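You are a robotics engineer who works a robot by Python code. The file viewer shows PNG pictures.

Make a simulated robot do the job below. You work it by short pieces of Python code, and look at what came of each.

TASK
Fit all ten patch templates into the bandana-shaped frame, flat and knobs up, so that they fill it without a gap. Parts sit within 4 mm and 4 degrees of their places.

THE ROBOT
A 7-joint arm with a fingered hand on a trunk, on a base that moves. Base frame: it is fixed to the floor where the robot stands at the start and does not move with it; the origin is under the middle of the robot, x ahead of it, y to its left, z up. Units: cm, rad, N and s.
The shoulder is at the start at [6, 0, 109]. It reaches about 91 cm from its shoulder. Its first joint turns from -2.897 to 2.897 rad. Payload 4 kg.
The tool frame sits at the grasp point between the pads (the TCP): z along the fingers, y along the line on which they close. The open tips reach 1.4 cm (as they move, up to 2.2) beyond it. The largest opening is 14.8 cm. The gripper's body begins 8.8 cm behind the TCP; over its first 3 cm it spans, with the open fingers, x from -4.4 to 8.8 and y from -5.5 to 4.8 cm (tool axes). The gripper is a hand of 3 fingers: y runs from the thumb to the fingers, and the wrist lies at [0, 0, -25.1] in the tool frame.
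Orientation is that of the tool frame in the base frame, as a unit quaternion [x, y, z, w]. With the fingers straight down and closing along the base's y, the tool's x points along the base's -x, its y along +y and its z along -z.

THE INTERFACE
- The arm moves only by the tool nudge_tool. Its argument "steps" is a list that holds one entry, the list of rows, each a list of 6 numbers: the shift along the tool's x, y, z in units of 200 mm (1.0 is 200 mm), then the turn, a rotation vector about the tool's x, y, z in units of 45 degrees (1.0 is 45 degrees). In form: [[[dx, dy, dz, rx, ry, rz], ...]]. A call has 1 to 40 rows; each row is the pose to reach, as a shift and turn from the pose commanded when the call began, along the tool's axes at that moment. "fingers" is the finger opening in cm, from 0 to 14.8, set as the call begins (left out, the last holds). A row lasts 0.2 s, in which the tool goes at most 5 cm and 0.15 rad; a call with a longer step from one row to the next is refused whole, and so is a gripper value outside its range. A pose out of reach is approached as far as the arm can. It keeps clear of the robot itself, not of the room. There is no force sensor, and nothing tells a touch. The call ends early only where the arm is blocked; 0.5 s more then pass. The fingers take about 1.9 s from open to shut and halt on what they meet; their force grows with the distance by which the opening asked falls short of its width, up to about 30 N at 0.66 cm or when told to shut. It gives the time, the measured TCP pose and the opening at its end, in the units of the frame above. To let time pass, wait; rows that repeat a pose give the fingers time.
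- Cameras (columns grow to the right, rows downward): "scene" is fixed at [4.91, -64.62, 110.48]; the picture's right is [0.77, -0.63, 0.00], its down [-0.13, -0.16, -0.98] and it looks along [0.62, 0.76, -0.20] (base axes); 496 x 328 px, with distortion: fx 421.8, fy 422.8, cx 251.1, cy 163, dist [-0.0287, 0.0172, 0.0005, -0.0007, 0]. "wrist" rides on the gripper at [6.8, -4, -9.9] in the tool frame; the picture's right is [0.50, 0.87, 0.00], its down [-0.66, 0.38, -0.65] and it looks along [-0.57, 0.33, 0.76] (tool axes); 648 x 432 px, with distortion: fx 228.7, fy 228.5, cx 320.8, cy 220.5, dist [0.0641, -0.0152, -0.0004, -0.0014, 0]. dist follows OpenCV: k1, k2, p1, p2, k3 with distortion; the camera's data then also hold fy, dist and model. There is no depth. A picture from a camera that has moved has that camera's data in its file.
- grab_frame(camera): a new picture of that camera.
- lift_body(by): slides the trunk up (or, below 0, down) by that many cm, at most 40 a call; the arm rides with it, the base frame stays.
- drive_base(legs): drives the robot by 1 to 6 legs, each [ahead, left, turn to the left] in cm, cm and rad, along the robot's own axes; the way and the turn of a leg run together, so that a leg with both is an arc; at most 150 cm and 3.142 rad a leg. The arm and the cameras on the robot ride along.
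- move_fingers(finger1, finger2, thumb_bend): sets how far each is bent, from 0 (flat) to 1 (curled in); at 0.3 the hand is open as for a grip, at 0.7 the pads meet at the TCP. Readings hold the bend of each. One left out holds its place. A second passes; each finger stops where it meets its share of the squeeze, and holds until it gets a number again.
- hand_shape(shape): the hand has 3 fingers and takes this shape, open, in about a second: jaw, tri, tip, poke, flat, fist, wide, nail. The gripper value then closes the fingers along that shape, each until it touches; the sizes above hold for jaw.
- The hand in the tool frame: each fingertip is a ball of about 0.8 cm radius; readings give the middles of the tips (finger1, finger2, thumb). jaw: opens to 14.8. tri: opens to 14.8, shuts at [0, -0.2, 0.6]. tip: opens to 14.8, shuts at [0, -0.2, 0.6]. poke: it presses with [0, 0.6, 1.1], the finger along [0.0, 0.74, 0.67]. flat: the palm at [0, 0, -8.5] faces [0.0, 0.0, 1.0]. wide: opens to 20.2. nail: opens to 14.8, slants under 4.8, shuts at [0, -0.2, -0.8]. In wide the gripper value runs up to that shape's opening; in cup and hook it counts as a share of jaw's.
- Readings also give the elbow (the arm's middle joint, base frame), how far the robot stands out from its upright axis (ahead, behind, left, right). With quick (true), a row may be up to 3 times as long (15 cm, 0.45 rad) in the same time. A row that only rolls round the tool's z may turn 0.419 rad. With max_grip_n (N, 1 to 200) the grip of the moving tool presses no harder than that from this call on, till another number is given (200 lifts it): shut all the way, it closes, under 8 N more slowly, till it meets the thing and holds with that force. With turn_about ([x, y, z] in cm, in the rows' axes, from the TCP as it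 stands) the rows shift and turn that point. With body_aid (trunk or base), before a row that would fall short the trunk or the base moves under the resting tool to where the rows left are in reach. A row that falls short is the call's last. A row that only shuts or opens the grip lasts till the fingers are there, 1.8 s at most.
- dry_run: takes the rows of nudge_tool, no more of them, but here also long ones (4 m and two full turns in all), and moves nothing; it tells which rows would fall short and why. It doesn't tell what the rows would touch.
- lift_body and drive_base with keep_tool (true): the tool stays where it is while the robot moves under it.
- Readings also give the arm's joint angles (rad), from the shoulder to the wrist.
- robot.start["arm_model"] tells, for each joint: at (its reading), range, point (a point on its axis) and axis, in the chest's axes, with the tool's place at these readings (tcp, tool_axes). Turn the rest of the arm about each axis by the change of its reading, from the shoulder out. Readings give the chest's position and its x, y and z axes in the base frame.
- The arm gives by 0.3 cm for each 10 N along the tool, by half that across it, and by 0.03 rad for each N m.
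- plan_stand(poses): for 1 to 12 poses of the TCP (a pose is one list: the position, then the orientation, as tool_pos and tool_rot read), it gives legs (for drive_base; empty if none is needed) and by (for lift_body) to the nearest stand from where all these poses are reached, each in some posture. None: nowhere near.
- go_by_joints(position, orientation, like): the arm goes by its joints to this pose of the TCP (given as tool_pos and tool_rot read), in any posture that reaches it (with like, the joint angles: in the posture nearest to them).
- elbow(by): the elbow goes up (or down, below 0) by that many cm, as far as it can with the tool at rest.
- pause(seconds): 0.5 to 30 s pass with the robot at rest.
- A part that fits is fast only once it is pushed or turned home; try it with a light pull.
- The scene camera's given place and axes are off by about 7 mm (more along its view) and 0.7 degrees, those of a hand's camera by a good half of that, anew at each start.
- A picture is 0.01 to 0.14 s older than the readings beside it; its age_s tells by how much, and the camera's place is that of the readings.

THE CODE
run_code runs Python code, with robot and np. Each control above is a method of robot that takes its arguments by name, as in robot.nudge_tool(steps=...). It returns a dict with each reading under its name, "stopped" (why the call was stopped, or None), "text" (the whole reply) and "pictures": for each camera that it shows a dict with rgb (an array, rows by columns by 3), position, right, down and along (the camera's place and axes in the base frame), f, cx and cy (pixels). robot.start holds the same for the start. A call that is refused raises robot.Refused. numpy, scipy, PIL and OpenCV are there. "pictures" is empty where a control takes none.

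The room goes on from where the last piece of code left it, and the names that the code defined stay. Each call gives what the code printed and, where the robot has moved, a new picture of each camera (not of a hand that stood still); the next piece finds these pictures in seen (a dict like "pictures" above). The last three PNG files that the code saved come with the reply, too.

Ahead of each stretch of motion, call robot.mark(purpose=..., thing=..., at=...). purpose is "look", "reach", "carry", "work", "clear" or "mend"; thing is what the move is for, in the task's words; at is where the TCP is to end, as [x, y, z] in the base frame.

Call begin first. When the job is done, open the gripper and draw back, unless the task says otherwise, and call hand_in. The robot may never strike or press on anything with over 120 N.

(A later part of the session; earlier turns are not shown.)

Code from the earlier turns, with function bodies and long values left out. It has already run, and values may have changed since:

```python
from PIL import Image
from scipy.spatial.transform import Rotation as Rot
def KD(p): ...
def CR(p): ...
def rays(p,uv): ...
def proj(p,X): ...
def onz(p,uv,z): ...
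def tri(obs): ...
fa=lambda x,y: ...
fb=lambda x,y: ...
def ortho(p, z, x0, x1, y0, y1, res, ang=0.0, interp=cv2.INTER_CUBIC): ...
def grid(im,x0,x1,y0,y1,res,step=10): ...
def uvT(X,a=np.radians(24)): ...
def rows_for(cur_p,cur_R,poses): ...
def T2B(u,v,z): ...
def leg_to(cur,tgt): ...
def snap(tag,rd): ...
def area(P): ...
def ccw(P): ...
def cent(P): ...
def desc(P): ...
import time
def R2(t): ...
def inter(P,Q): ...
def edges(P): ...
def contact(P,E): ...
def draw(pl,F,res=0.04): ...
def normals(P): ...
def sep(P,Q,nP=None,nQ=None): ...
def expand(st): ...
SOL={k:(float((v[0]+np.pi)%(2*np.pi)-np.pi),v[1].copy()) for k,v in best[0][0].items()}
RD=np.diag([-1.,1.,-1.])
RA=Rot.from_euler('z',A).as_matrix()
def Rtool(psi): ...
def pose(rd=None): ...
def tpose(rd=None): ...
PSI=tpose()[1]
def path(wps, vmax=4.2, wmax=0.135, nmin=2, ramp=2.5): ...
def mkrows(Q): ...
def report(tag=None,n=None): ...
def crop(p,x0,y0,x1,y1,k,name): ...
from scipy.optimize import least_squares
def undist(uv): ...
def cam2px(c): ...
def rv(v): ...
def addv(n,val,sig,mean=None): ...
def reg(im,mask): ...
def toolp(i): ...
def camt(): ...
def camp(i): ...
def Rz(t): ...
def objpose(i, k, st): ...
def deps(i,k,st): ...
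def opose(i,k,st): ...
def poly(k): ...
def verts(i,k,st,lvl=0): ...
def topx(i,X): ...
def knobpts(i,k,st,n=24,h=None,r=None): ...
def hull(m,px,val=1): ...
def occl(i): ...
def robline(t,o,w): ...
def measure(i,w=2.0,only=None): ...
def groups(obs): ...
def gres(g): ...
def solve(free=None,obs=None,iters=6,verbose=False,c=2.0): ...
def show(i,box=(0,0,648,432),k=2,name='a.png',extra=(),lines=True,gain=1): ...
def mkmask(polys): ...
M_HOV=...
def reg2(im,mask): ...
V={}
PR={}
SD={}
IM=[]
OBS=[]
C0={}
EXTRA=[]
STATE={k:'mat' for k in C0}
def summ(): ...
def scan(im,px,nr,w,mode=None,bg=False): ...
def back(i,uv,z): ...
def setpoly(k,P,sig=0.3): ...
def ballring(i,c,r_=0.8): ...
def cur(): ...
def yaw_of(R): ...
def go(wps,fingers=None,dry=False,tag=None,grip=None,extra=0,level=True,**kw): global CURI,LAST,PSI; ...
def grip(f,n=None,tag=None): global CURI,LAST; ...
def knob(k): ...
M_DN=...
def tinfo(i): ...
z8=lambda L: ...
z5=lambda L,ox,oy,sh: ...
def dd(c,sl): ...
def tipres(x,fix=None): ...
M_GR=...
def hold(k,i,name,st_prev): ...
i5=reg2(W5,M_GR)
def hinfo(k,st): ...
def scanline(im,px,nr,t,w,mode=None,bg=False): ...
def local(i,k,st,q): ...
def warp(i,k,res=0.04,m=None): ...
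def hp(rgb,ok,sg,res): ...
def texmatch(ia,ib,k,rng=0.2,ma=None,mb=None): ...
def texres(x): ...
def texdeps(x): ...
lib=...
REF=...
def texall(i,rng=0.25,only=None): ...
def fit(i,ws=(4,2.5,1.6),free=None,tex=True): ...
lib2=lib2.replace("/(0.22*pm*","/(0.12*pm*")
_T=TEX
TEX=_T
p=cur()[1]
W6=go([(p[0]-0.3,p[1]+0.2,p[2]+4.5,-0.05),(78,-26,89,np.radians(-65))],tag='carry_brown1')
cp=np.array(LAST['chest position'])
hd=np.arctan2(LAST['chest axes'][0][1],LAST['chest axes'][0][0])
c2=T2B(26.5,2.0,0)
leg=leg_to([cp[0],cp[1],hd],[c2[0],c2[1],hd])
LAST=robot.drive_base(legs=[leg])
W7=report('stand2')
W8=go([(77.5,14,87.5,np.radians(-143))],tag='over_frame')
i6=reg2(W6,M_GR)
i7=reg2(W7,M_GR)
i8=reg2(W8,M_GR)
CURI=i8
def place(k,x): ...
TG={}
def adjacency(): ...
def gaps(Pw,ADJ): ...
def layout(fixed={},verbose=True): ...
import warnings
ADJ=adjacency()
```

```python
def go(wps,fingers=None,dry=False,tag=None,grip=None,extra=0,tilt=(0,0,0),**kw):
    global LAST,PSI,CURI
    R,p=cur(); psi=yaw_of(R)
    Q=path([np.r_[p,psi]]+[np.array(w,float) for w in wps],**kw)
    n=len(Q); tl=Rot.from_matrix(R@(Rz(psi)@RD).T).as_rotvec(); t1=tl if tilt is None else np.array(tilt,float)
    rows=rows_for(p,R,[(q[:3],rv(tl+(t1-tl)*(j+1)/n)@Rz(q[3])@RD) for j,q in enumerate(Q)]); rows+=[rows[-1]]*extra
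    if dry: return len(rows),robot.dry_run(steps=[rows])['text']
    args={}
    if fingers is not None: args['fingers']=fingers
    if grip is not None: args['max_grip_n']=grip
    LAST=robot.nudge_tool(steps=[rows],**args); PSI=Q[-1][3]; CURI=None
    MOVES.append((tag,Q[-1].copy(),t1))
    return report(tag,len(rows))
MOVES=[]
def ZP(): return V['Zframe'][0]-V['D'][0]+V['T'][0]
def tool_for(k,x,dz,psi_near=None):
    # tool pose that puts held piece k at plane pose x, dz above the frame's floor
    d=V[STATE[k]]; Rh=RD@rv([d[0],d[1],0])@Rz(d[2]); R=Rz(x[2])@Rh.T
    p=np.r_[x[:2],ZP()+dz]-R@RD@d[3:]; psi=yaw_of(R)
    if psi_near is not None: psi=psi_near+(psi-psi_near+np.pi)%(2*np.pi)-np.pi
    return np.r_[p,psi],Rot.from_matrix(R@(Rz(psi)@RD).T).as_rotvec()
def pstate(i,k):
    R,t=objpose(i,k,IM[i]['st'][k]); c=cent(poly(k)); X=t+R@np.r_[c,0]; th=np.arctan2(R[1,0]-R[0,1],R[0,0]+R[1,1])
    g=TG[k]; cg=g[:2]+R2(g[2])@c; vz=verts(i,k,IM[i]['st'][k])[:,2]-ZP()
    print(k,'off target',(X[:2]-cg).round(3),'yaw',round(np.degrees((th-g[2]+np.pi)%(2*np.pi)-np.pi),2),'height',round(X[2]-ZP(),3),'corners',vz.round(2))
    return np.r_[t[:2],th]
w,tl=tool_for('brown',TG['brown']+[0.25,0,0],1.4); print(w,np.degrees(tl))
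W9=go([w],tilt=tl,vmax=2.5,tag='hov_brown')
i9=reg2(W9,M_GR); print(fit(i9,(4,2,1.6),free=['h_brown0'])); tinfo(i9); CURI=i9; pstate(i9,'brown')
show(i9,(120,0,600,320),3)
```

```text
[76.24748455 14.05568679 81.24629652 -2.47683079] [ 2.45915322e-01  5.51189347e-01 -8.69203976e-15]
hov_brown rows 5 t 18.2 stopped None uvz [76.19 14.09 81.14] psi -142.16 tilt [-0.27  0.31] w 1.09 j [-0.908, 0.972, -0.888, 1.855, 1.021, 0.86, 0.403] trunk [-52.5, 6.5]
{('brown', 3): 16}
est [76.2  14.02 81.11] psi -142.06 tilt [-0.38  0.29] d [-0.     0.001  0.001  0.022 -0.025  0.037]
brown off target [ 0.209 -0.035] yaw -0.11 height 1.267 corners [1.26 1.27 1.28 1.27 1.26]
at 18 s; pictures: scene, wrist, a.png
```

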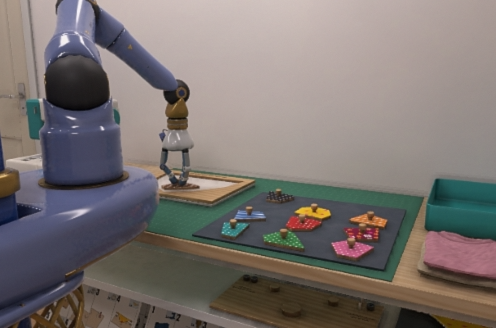

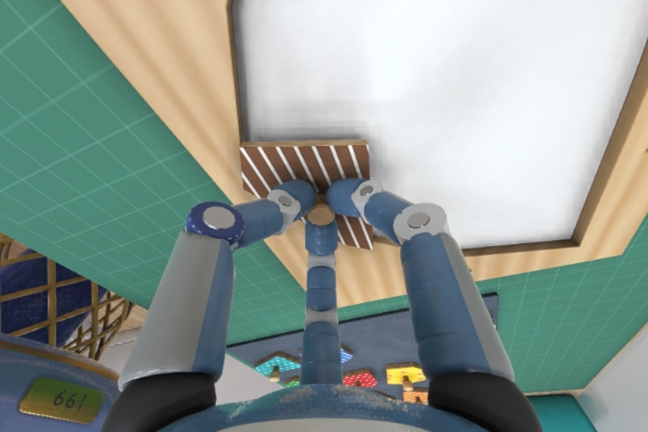

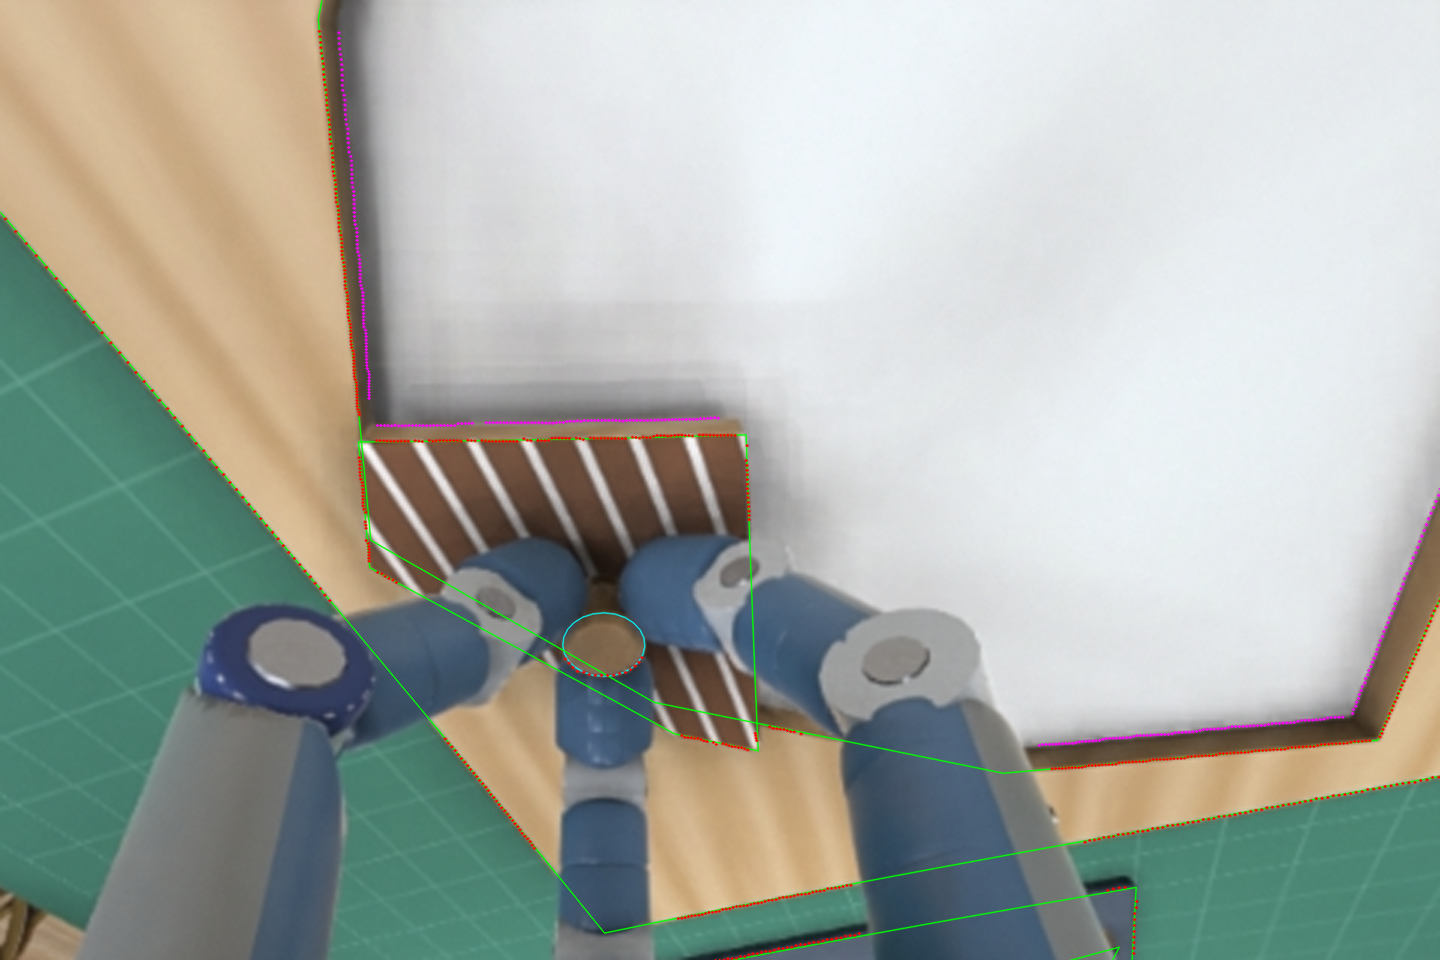

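```python
for k in TG: addv('t_'+k,TG[k],[1,1,0.2])
addv('gap',[0.06,0.06],0.1)
def layres():
    Pw={k:place(k,V['t_'+k]) for k in TG}; Pw['frame']=poly('frame'); isf=np.array([a[2]=='frame' for a in ADJ])
    return (gaps(Pw,ADJ)-np.where(isf,V['gap'][1],V['gap'][0])[:,None]).ravel()/0.012
def symres():
    F=poly('frame'); d=F[6]-F[5]; d/=np.linalg.norm(d); m=(F[5]+F[6])/2; x=(F-m)@d; y=(F-m)@np.array([d[1],-d[0]])
    return np.array([x[2],x[0]+x[4],y[0]-y[4],x[1]+x[3],y[1]-y[3]])/0.04
EXTRA[:]=[(layres,['gap','Pframe']+['t_'+k for k in TG]+['P'+k for k in TG]),(symres,['Pframe'])]
def full(iters=5):
    for n in V:
        if n[0]=='P' or n.startswith('t_'): PR[n]=(V[n].copy(),PR[n][1])
    solve(verbose=True,iters=iters)
    for k in TG: TG[k]=V['t_'+k].copy()
    print('gap',V['gap'].round(3),SD['gap'].round(3),'sym',(symres()*0.04).round(2),'T,D',V['T'].round(3),V['D'].round(3),'ext',V['ext'].round(4))
t0=time.time(); full(); print(time.time()-t0); print(desc(poly('frame'))); pstate(i9,'brown')
from scipy.optimize import linprog
PLACED=[]
def neigh(k,x):
    Pw={n:place(n,V[STATE[n]]) for n in PLACED if n!=k}; Pw['frame']=poly('frame'); Pw[k]=place(k,x)
    ad=[a for a in ADJ if k in (a[0],a[2]) and a[0] in Pw and a[2] in Pw]
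    return ad,gaps(Pw,ad)
def about(k,x,d):
    c=cent(poly(k)); cw=x[:2]+R2(x[2])@c; th=x[2]+d[2]; return np.r_[cw+d[:2]-R2(th)@c,th]
def lin(k,x):
    ad,g=neigh(k,x); J=np.array([(neigh(k,about(k,x,np.eye(3)[j]*1e-4))[1]-g).ravel()/1e-4 for j in range(3)]).T
    return ad,g.ravel(),J
def entry(k,rad=0.25,rot=0.006):
    ad,g,J=lin(k,TG[k]); an=np.arange(16)*np.pi/8
    Aub=np.r_[np.c_[-J,np.ones(len(g))],np.c_[np.cos(an),np.sin(an),np.zeros((16,2))]]; b=np.r_[g,np.full(16,rad)]
    o=linprog([0,0,0,-1],A_ub=Aub,b_ub=b,bounds=[(None,None)]*2+[(-rot,rot),(None,None)]); print('entry',o.x.round(3)); return about(k,TG[k],o.x[:3])
def home(k,az,over=0.03,rot=0.004):
    ad,g,J=lin(k,TG[k]); d=np.array([np.cos(np.radians(az)),np.sin(np.radians(az))])
    o=least_squares(lambda x:np.r_[np.minimum(g+J@x,0)*100,(x[:2]-d*0.6),x[2]*30],np.zeros(3)); x=o.x.copy(); print('home',x.round(3),'gaps',(g+J@x).round(2)); x[:2]+=over*d
    return about(k,TG[k],x)
def gapinfo(k,x):
    ad,g=neigh(k,x); print('; '.join('%s%d-%s%d %.3f %.3f'%(*a,*q) for a,q in zip(ad,g)))
x=pstate(i9,'brown'); gapinfo('brown',x)
xh=home('brown',180)
def insert(k,xe,xh,dz=0.04,nd=4,ns=3,tag=None):
    global LAST,PSI,CURI
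    R,p=cur(); we,tl=tool_for(k,xe,dz); wh,_=tool_for(k,xh,dz); psi=yaw_of(R); P=[]
    for f in np.linspace(0,1,nd+1)[1:]:
        f2=np.sin(f*np.pi/2); P.append((np.r_[we[:2],p[2]+(we[2]-p[2])*f2],rv(tl)@Rz(we[3])@RD))
    for f in np.linspace(0,1,ns+1)[1:]:
        w=we+(wh-we)*f; P.append((w[:3],rv(tl)@Rz(w[3])@RD))
    LAST=robot.nudge_tool(steps=[rows_for(p,R,P)]); PSI=wh[3]; CURI=None; MOVES.append((tag,wh,tl))
    return report(tag,len(P))
W10=insert('brown',TG['brown']+[0.25,0,0],xh,tag='in_brown')
i10=reg2(W10,M_GR); addv('h_brown1',V['h_brown0'],[0.05,0.05,0.3,0.5,0.5,0.5]); STATE['brown']=IM[i10]['st']['brown']='h_brown1'
print(fit(i10,(3,2,1.6),free=['h_brown1'])); tinfo(i10); CURI=i10; hinfo('brown','h_brown0'); hinfo('brown','h_brown1'); x=pstate(i10,'brown'); gapinfo('brown',x)
show(i10,(210,110,430,280),6,lines=False,gain=1.3); show(i10,(210,110,430,280),6,'b.png')
```

```text
n 1801 median |r| 0.34 >3: 0.015
gap [-0.043  0.161] [0.035 0.035] sym [ 0.02  0.03 -0.03 -0.   -0.02] T,D [0.786] [0.861] ext [-0.0025  0.0019 -0.0004  0.246  -0.1855  0.0822]
5.866306781768799
<155> 10.07 <159> 8.19 <118> 8.24 <159> 10.06 <155> 9.08 <77> 30.46 <77> 9.10
brown off target [ 0.091 -0.044] yaw -0.33 height 1.214 corners [1.2  1.22 1.23 1.21 1.2 ]
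brown off target [ 0.091 -0.044] yaw -0.33 height 1.214 corners [1.2  1.22 1.23 1.21 1.2 ]
brown0-frame2 0.234 0.208; brown1-frame3 0.163 0.153; brown4-frame1 0.278 0.270
home [-0.195 -0.    -0.001] gaps [-0.   -0.    0.04  0.04 -0.    0.  ]
in_brown rows 7 t 19.9 stopped None uvz [75.86 14.11 79.92] psi -141.65 tilt [-0.16  0.33] w 1.09 j [-0.899, 0.984, -0.862, 1.866, 1.042, 0.829, 0.38] trunk [-52.5, 6.5]
{('brown', 3): 16}
est [75.87 14.08 79.88] psi -141.64 tilt [-0.31  0.25] d [-0.001  0.001  0.001  0.082 -0.004  0.009]
h_brown0 tilt [0.6 0.1] yaw -0.38 t [ 0.93  0.04 -1.96] knob [-0.    0.01 -0.76] sd [0.12 0.18 0.07] [0.028 0.027 0.145]
h_brown1 tilt [ 0.74 -0.99] yaw -0.65 t [ 0.92  0.06 -1.9 ] knob [-0.04  0.03 -0.72] sd [0.15 0.23 0.07] [0.007 0.005 0.011]
brown off target [-0.21   0.004] yaw -0.17 height 0.06 corners [ 0.07  0.14  0.14 -0.01  0.02]
brown0-frame2 -0.005 -0.016; brown1-frame3 0.029 0.022; brown4-frame1 -0.011 -0.014
at 20 s; pictures: scene, wrist, a.png, b.png
```

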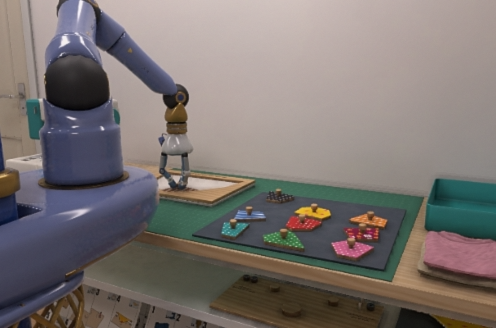

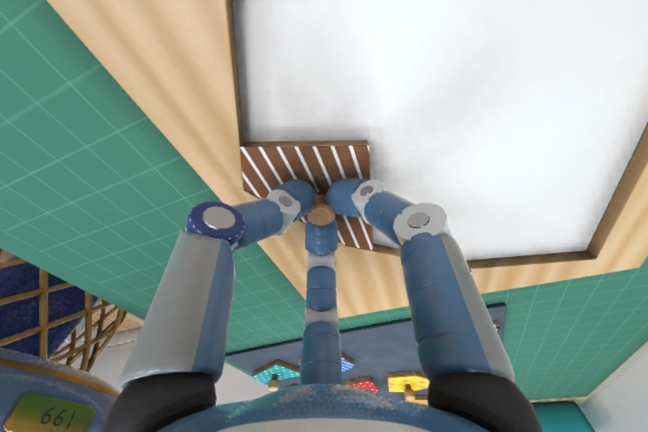

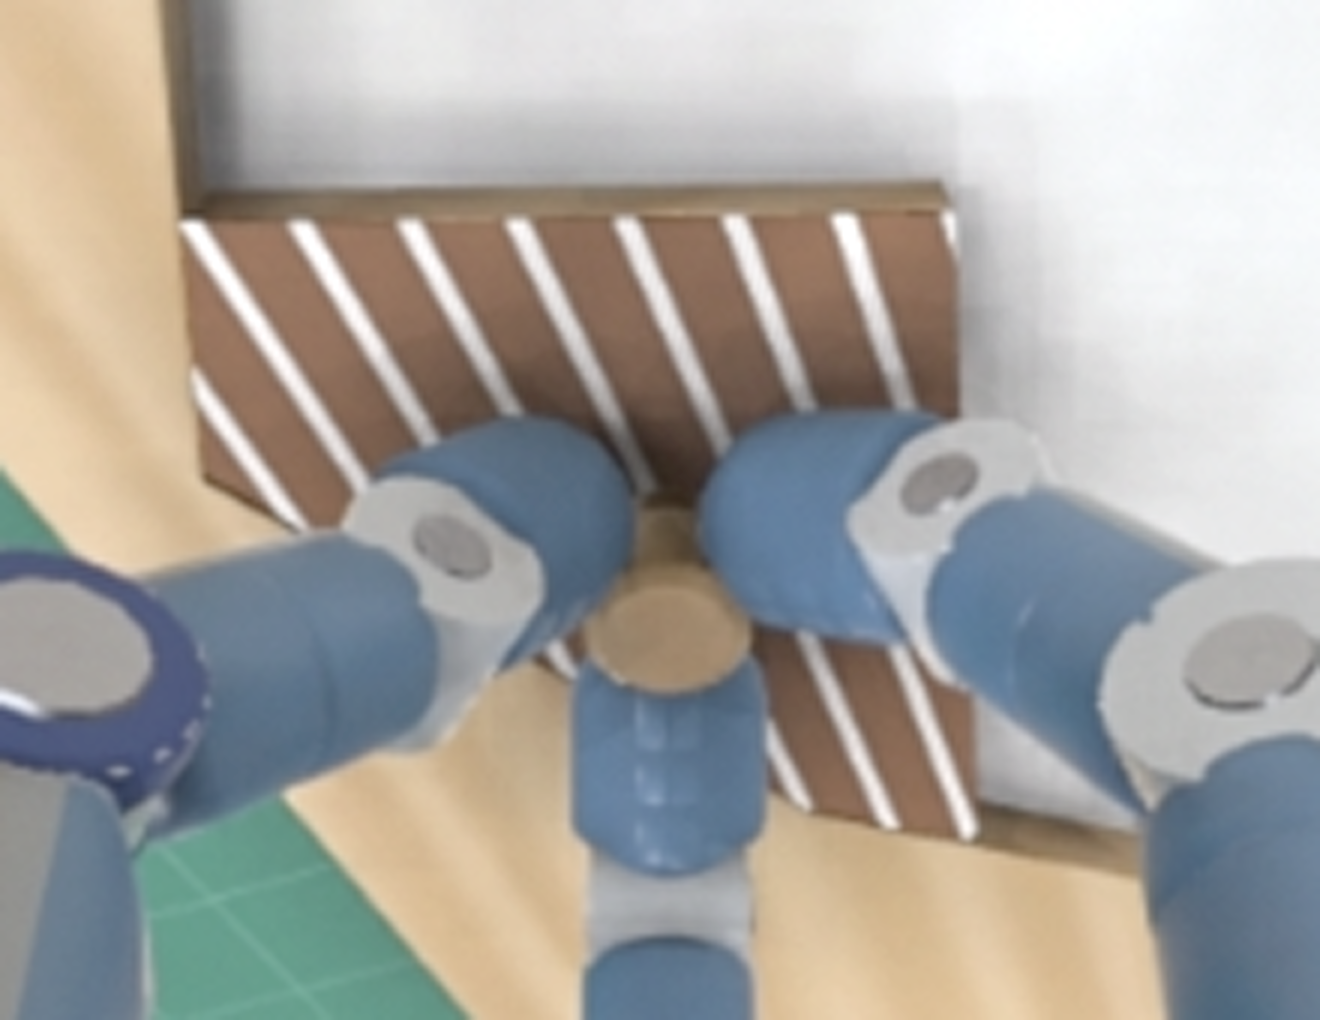

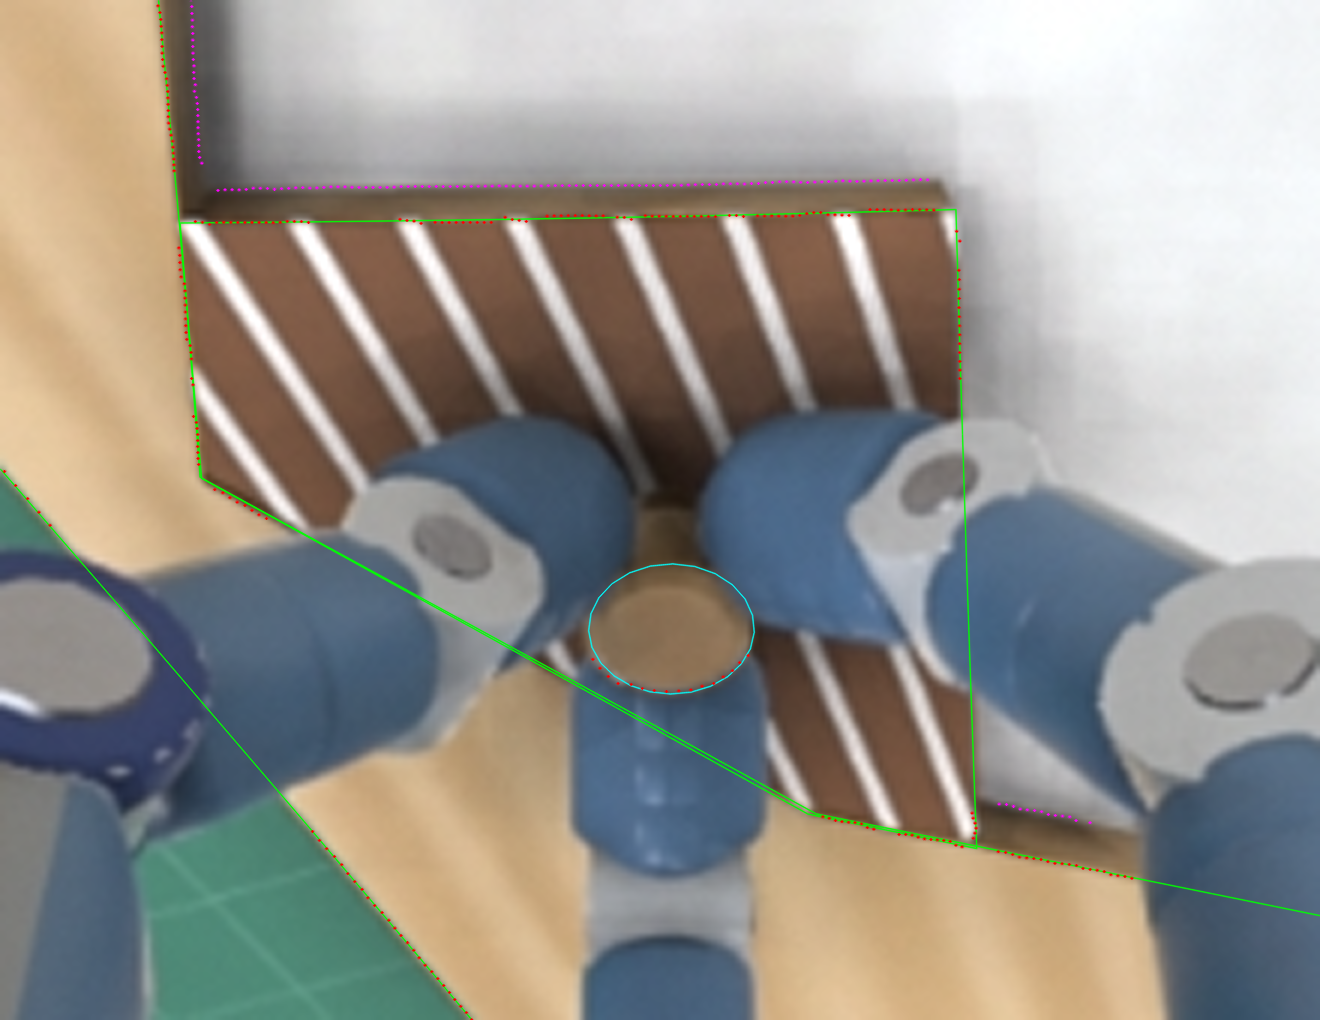

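```python
def gapeq(): return np.array([V['gap'][0]-V['gap'][1]])/0.008
EXTRA.append((gapeq,['gap']))
def release(k,up=4.0,f=3.4,tag=None):
    global LAST,CURI
    R,p=cur(); robot.mark(purpose='clear',thing=NAME[k],at=[float(x) for x in RA@(p+[0,0,up])])
    P=[(p+[0,0,h],R) for h in (0,0,0.12*up,0.45*up,0.8*up,up)]
    LAST=robot.nudge_tool(steps=[rows_for(p,R,P)],fingers=f); CURI=None
    return report(tag,len(P))
NAME={k:v+' patch template' for k,v in dict(brown='brown striped',blue='blue striped',green='green dotted',red='red dotted',black='black dotted',yellow='yellow',pink='pink dotted',orange='orange striped',teal='teal dotted',mag='magenta flowered').items()}
xb=pstate(i10,'brown')
W11=release('brown',tag='rel_brown'); print(LAST['fingertips'])
M_34=M_DN|M_HOV
addv('p_brown',xb,[0.5,0.5,0.1]); STATE['brown']='p_brown'; PLACED.append('brown')
i11=reg2(W11,M_34); print(fit(i11,(3,2,1.6),free=['p_brown'])); tinfo(i11); CURI=i11
full(); x=pstate(i11,'brown'); gapinfo('brown',x); print(desc(poly('frame')))
show(i11,(210,80,430,250),6,lines=False,gain=1.3); show(i11,(210,80,430,250),6,'b.png')
```

```text
brown off target [-0.21   0.004] yaw -0.17 height 0.06 corners [ 0.07  0.14  0.14 -0.01  0.02]
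rel_brown rows 6 t 22.7 stopped None uvz [75.79 14.18 83.91] psi -141.65 tilt [-0.27  0.31] w 3.56 j [-0.951, 0.925, -0.946, 1.869, 0.979, 0.904, 0.421] trunk [-52.5, 6.5]
[[2.16, 1.26, 0.62], [-2.19, 1.34, 0.58], [0.04, -2.47, 0.57]]
{('brown', 3): 19}
est [75.91 14.15 83.83] psi -141.59 tilt [-0.3   0.25] d [-0.     0.001  0.     0.054  0.016 -0.055]
n 2022 median |r| 0.36 >3: 0.018
gap [0.057 0.059] [0.006 0.006] sym [-0.01  0.04 -0.03 -0.01  0.03] T,D [0.794] [0.864] ext [-0.0026  0.002  -0.0005  0.2572 -0.1781  0.0848]
brown off target [-0.074  0.032] yaw -0.67 height 0.0 corners [0. 0. 0. 0. 0.]
brown0-frame2 0.046 -0.012; brown1-frame3 0.006 -0.019; brown4-frame1 0.009 -0.008
<155> 10.15 <159> 8.19 <118> 8.16 <158> 10.17 <155> 9.04 <77> 30.47 <77> 9.06
at 23 s; pictures: scene, wrist, a.png, b.png
```

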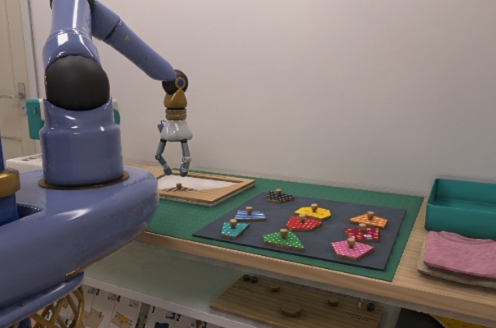

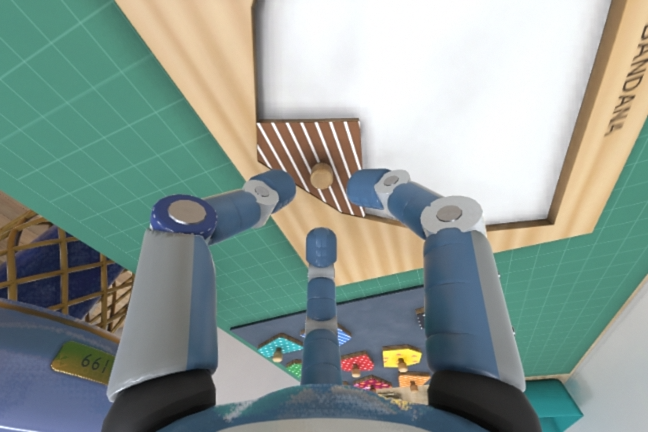

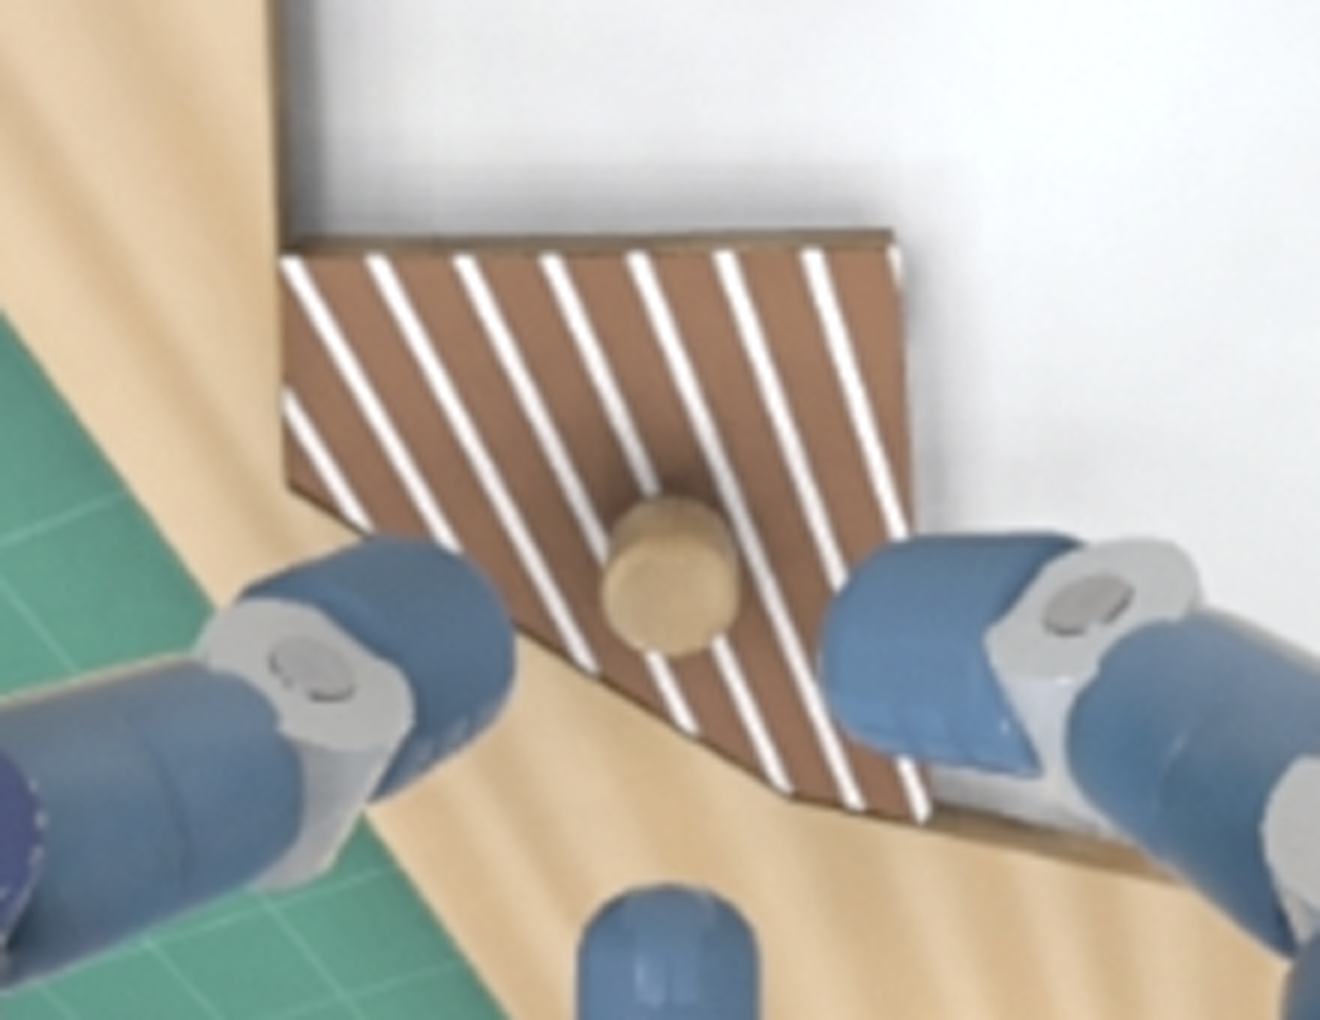

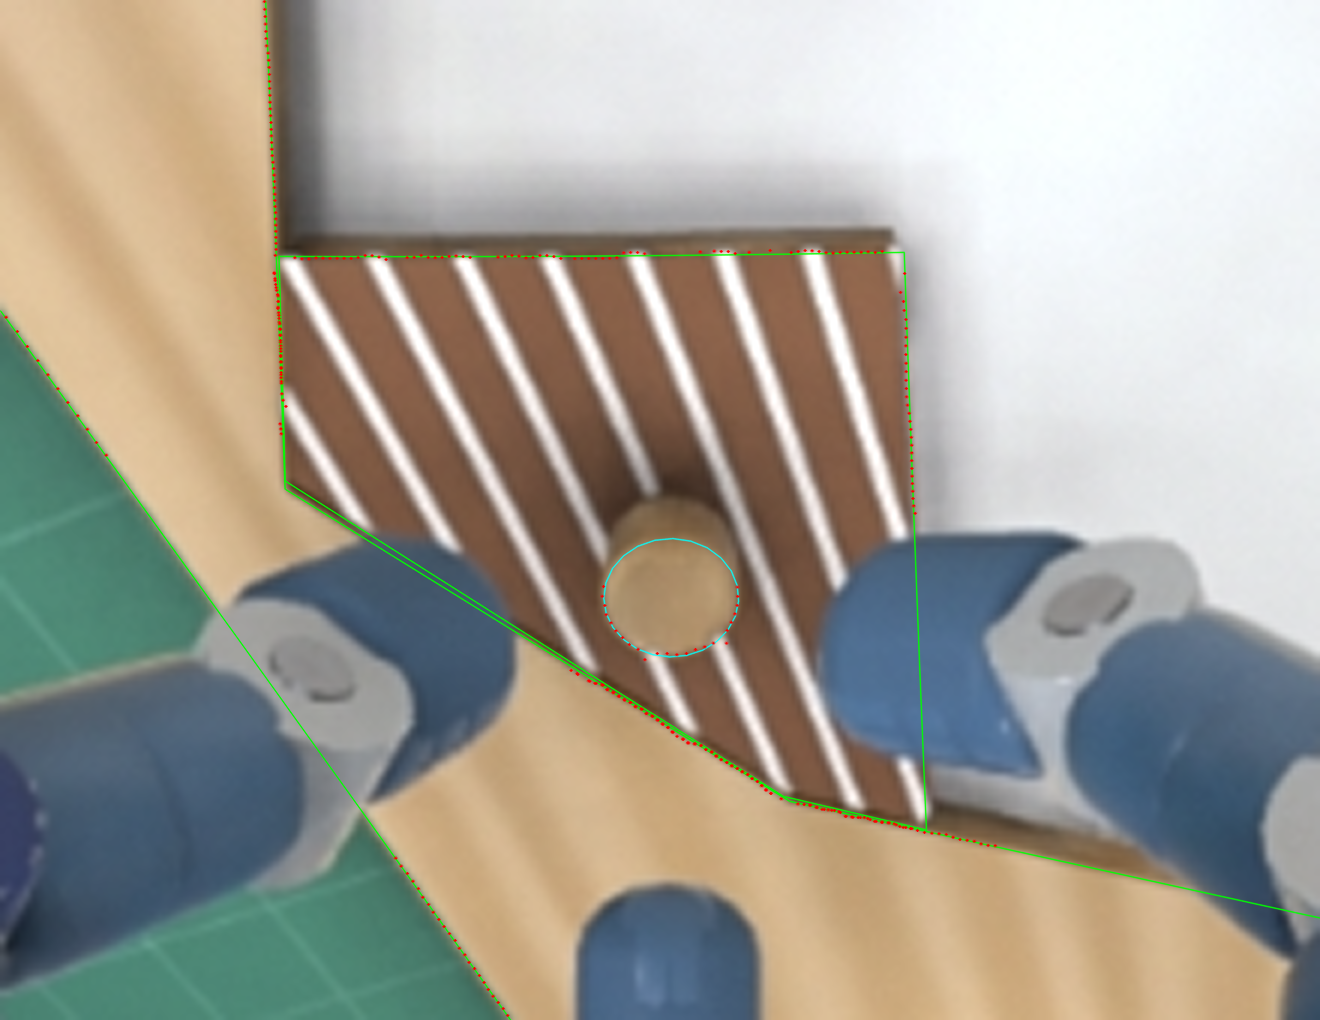

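```python
lib=lib.replace("""        m=m1 if st[0]=='h' else m2
""","""        m=m1 if st[0]=='h' else m2
        inf=[kk for kk,s2 in im['st'].items() if kk in C0 and (s2[0] in 'pf' or (s2[0]=='h' and im.get('low')))]
        if k=='frame':
            tt=np.zeros_like(m)
            for kk in inf: hull(tt,topx(i,verts(i,kk,im['st'][kk],0)))
            m=m|cv2.dilate(tt,np.ones((9,9),np.uint8))
        ab=set()
        if k in inf:
            for a_ in ADJ:
                if a_[0]==k and (a_[2]=='frame' or a_[2] in inf): ab.add(a_[1])
                if a_[2]==k and a_[0] in inf: ab.add(a_[3])
""")
lib=lib.replace("""        for e in range(n):
            a,b=X0[e],X0[(e+1)%n]; L=""","""        for e in range(n):
            if e in ab: continue
            a,b=X0[e],X0[(e+1)%n]; L=""")
lib=lib.replace("if lvl==1 and k=='frame' and any(s[0] in 'pf' and kk in C0 for kk,s in im['st'].items()): continue","if lvl==1 and k=='frame' and len(inf)>=3: continue")
lib=lib.replace("""        if k in im.get('skip',()): continue
""","""        if k in im.get('skip',()): continue
        if k in C0 and i>2:
            R_,t_=opose(i,k,st); dv_=t_-pc
            if np.linalg.norm(dv_)>38 or -dv_[2]/np.linalg.norm(dv_)<0.5: continue
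""")
exec(lib)
IM[i10]['low']=True
for i in range(3,len(IM)): measure(i,1.6)
def ZG(): return V['Zmat'][0]+V['T'][0]+2.0
def approach(k,psi,zmid=85.5):
    global CURI
    kb=knob(k); R,p=cur(); ps0=yaw_of(R); psi=np.radians(psi)
    robot.mark(purpose='reach',thing=NAME[k],at=[float(x) for x in T2B(kb[0],kb[1],ZG())])
    wps=[((p[0]+kb[0])/2,(p[1]+kb[1])/2,zmid,(ps0+psi)/2),(kb[0],kb[1],84.0,psi)]
    n,txt=go(wps,dry=True)
    if not txt.startswith('every'): print(txt); return
    W=go(wps,tag='hover_'+k); i=reg2(W,M_34); CURI=i
    fit(i,(5,2.5,1.6)); REF[k]=[i]; measure(i,2.5,only=[k]); full(3); measure(i,1.6); tinfo(i); return i
ib=approach('blue',-142)
full(); print(desc(poly('blue')),knob('blue'),V['Kblue'],cent(poly('blue')))
show(ib,(210,70,430,240),6,'b.png')
```

```text
hover_blue rows 10 t 25.0 stopped None uvz [ 65.99 -14.69  84.37] psi -142.06 tilt [-0.21 -0.14] w 3.56 j [-0.318, 0.773, -0.963, 2.159, 0.984, 0.756, -0.396] trunk [-52.5, 6.5]
n 1793 median |r| 0.29 >3: 0.009
gap [0.06 0.06] [0.1 0.1] sym [-0.08 -0.59 -0.62 -0.16  0.13] T,D [0.766] [0.864] ext [-0.0023  0.0016 -0.0009  0.2908 -0.2218  0.0791]
est [ 66.   -14.65  84.31] psi -142.11 tilt [-0.36  0.01] d [ 0.003  0.003 -0.001  0.05   0.108  0.032]
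n 1790 median |r| 0.28 >3: 0.011
gap [0.06 0.06] [0.1 0.1] sym [-0.08 -0.64 -0.68 -0.16  0.14] T,D [0.765] [0.864] ext [-0.0023  0.0017 -0.0009  0.2891 -0.2226  0.0787]
<77> 7.72 <85> 4.39 <115> 6.17 <83> 6.69 [ 66.05976353 -14.63214758] [ 0.07471338 -0.06409615  0.74404376] [-0.60998395 -0.44638669]
at 25 s; pictures: scene, wrist, b.png
```

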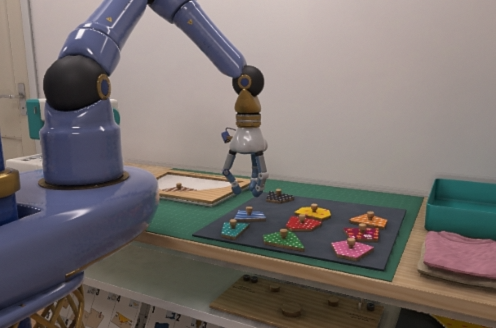

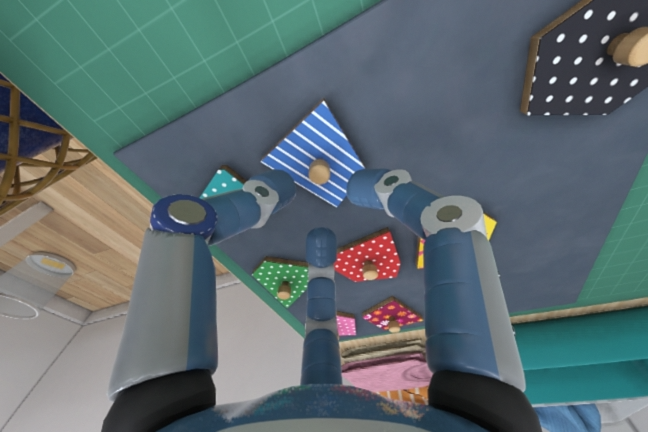

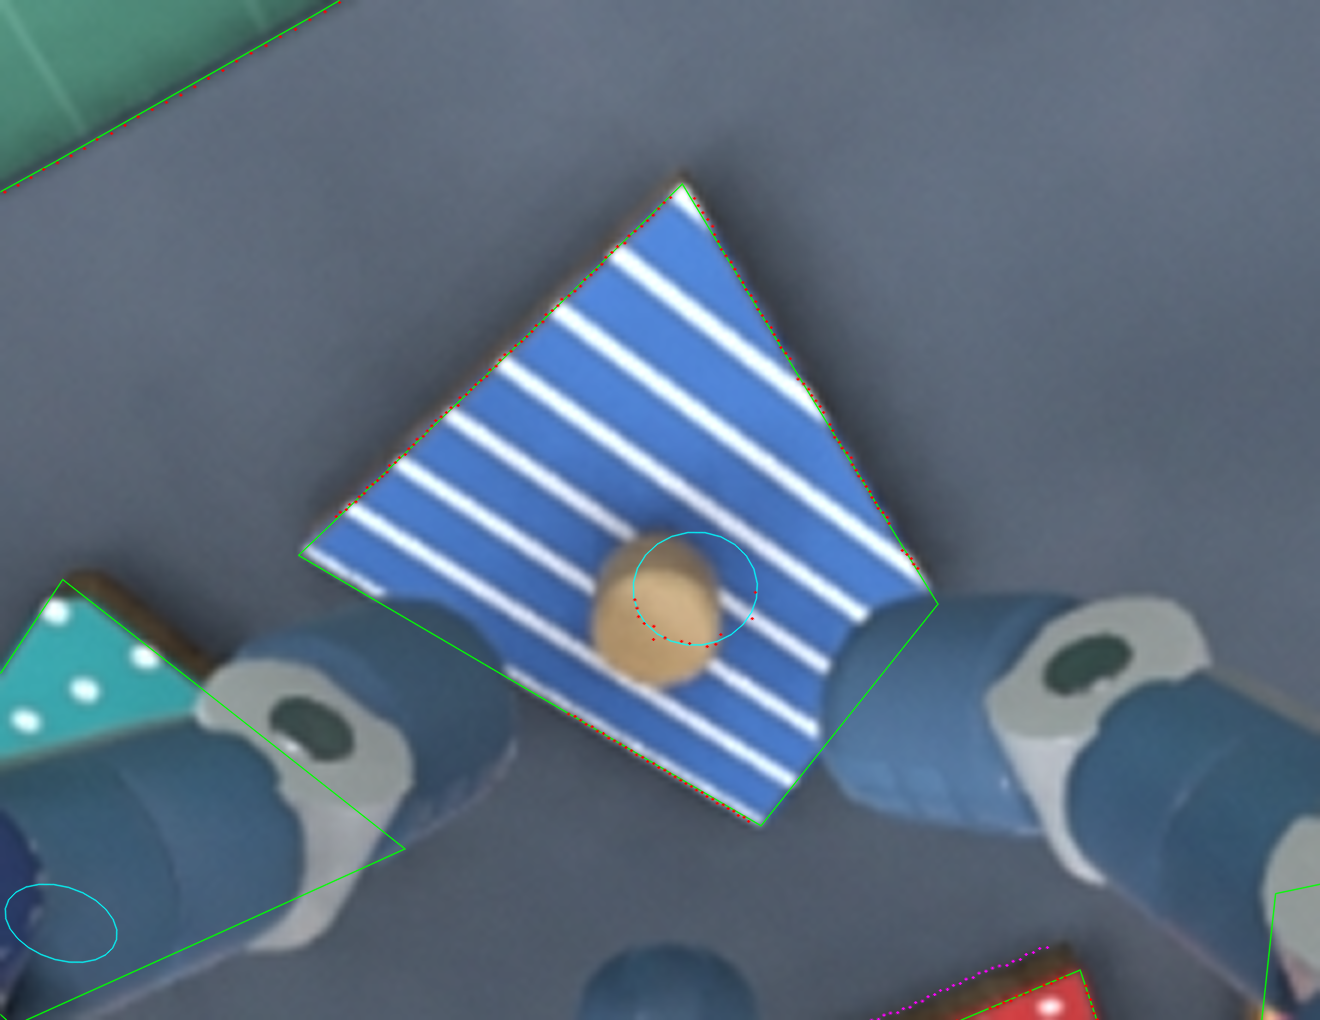

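```python
lib=lib.replace("EXTRA=[]\n","")
def knobres(k): return (V['K'+k][:2]-cent(poly(k)))/0.04
def setextra():
    EXTRA[:]=[(layres,['gap','Pframe']+['t_'+k for k in TG]+['P'+k for k in TG]),(symres,['Pframe']),(gapeq,['gap'])]+[((lambda k=k:knobres(k)),['K'+k,'P'+k]) for k in C0]
setextra()
for k in C0:
    print(k,(V['K'+k][:2]-cent(poly(k))).round(2),V['K'+k][2].round(2),end='; ')
    addv('K'+k,np.r_[cent(poly(k)),0.76],[3,3,0.015])
OBS[:]=[o for o in OBS if not(o['e']==-1 and o['i']<3)]
lib=lib.replace("        if k in C0:\n            X=knobpts","        if k in C0 and i>2:\n            X=knobpts"); exec(lib)
for i in range(3,len(IM)): measure(i,1.6)
full(); measure(ib,1.6); print(texall(ib)); full(); tinfo(ib); print(desc(poly('blue')),knob('blue'))
for i in range(len(IM)): print(i,V['im%d'%i].round(3))
show(ib,(80,0,648,360),2.5,'b.png')
```

```text
black [-0.06 -0.03] 0.78; brown [-0.05 -0.  ] 0.79; yellow [-0.03  0.  ] 0.69; orange [0.02 0.19] 0.84; blue [0.68 0.38] 0.74; red [-0.    0.01] 0.74; mag [-0.    0.04] 0.74; teal [ 0.   -0.03] 0.76; green [0.01 0.05] 0.74; pink [0.   0.01] 0.73; n 1553 median |r| 0.3 >3: 0.014
gap [0.053 0.054] [0.006 0.006] sym [ 0.    0.03 -0.02  0.   -0.  ] T,D [0.752] [0.864] ext [-0.0024  0.0018 -0.0008  0.2952 -0.2255  0.0776]
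{}
n 1553 median |r| 0.3 >3: 0.014
gap [0.053 0.054] [0.006 0.006] sym [ 0.    0.03 -0.02  0.   -0.  ] T,D [0.753] [0.864] ext [-0.0024  0.0018 -0.0008  0.2956 -0.2259  0.0777]
est [ 65.99 -14.65  84.3 ] psi -142.12 tilt [-0.35 -0.01] d [ 0.002  0.002 -0.001  0.046  0.109  0.023]
<77> 7.70 <85> 4.39 <115> 6.17 <83> 6.64 [ 65.71976176 -14.83277783]
0 [ 0.002  0.001 -0.001 -0.06  -0.007 -0.024]
1 [ 0.001 -0.001  0.003  0.003 -0.014  0.008]
2 [ 0.    -0.001 -0.001 -0.016  0.018 -0.018]
3 [ 0.001 -0.001 -0.     0.014  0.008  0.015]
4 [-0.     0.    -0.     0.058 -0.059 -0.051]
5 [-0.001 -0.001 -0.001  0.004  0.004 -0.001]
6 [ 0.002 -0.001 -0.002 -0.042  0.05   0.009]
7 [ 0.002 -0.001  0.     0.017 -0.003  0.037]
8 [ 0.001 -0.001  0.002 -0.056 -0.051  0.024]
9 [ 0.     0.     0.    -0.021 -0.028  0.008]
10 [-0.001  0.002  0.001  0.047 -0.006  0.014]
11 [ 0.001  0.001  0.001  0.008 -0.019 -0.044]
12 [ 0.002  0.002 -0.001  0.046  0.109  0.023]
at 25 s; pictures: b.png
```

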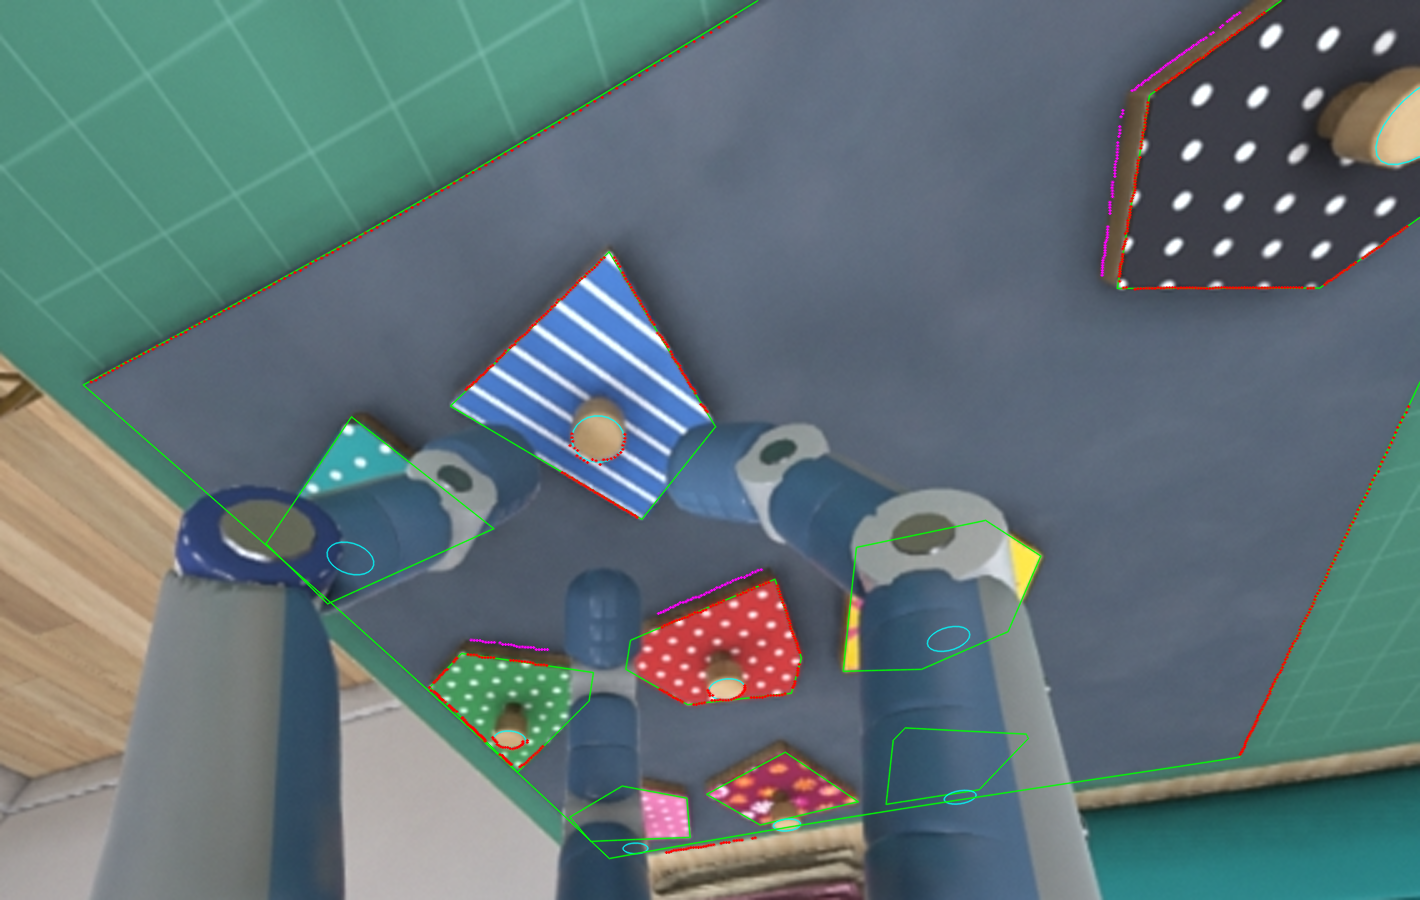

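```python
lib=lib.replace("np.r_[d[:2],V['Zframe'][0]-V['D'][0]+V['T'][0]]","np.r_[d[:2],V['Zframe'][0]+V['dZP'][0]]").replace("n+=['Zframe','D']","n+=['Zframe','dZP']"); exec(lib)
addv('dZP',-0.03,0.05)
def ZP(): return V['Zframe'][0]+V['dZP'][0]
def grasp(k,force=15):
    global LAST,CURI
    kb=knob(k); psi=yaw_of(cur()[0])
    W=go([(kb[0],kb[1],ZG(),psi)],vmax=1.6,tag='down_'+k)
    LAST=robot.nudge_tool(steps=[[[0,0,0,0,0,0]]],fingers=0,max_grip_n=force)
    W2_=report('grip_'+k,1); print(LAST['fingertips'])
    j=reg2(W,M_34); addv('m_'+k,np.r_[C0[k],0],[0.5,0.5,0.1]); IM[j]['st'][k]='m_'+k
    fit(j,(4,2,1.6),free=['m_'+k]); tinfo(j); print('knob',knob(k).round(2),'moved',(V['m_'+k]-np.r_[C0[k],0]).round(3))
    i=reg2(W2_,M_GR); IM[i]['st'][k]='m_'+k; IM[i]['skip']=(k,); IM[i]['notex']=(k,); fit(i,(3,1.6)); IM[i]['skip']=(); IM[i]['notex']=()
    st='h_%s0'%k; hold(k,i,st,'m_'+k); d=V[st]; d[3:5]=-(Rz(d[2])@np.r_[V['K'+k][:2],0])[:2]; PR[st]=(d.copy(),PR[st][1]); REF[k].append(j)
    print(fit(i,(3,2,1.6),free=[st])); CURI=i; tinfo(i); hinfo(k,st); return i
ig=grasp('blue'); full(); hinfo('blue','h_blue0'); print(V['dZP'],SD['dZP'])
show(ig,(210,100,430,270),6,'b.png')
```

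```text
down_blue rows 5 t 26.5 stopped None uvz [ 65.64 -14.81  79.16] psi -142.16 tilt [0.11 0.01] w 3.56 j [-0.211, 0.86, -0.824, 2.161, 1.143, 0.66, -0.529] trunk [-52.5, 6.5]
grip_blue rows 1 t 28.3 stopped None uvz [ 65.64 -14.79  79.14] psi -142.01 tilt [0.1  0.13] w 1.36 j [-0.211, 0.86, -0.824, 2.162, 1.143, 0.66, -0.529] trunk [-52.5, 6.5]
[[1.08, 0.74, 0.6], [-1.12, 0.5, 0.49], [-0.01, -1.32, 0.47]]
est [ 65.64 -14.84  79.24] psi -142.08 tilt [0.08 0.18] d [ 0.003 -0.001  0.001  0.031  0.017  0.092]
knob [ 65.72 -14.83] moved [-0.007 -0.017 -0.001]
{('yellow', 3): 4, ('yellow', 2): 4, ('blue', 12): 5, ('blue', 13): 6}
est [ 65.63 -14.82  79.21] psi -142.04 tilt [0.13 0.21] d [ 0.003 -0.002  0.     0.03   0.006  0.082]
h_blue0 tilt [-0.6  0. ] yaw 141.31 t [-0.77  0.02 -1.7 ] knob [ 0.    0.01 -0.5 ] sd [0.28 0.41 0.11] [0.013 0.007 0.023]
n 1688 median |r| 0.32 >3: 0.014
gap [0.055 0.056] [0.007 0.007] sym [ 0.01  0.03 -0.02 -0.    0.  ] T,D [0.748] [0.864] ext [-0.0021  0.0018 -0.0005  0.2924 -0.2255  0.0826]
h_blue0 tilt [-0.79 -0.19] yaw 141.33 t [-0.78  0.02 -1.7 ] knob [-0.04  0.01 -0.49] sd [0.32 0.5  0.19] [0.033 0.03  0.137]
[-0.0745556] [0.0269075]
at 28 s; pictures: scene, wrist, b.png
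```

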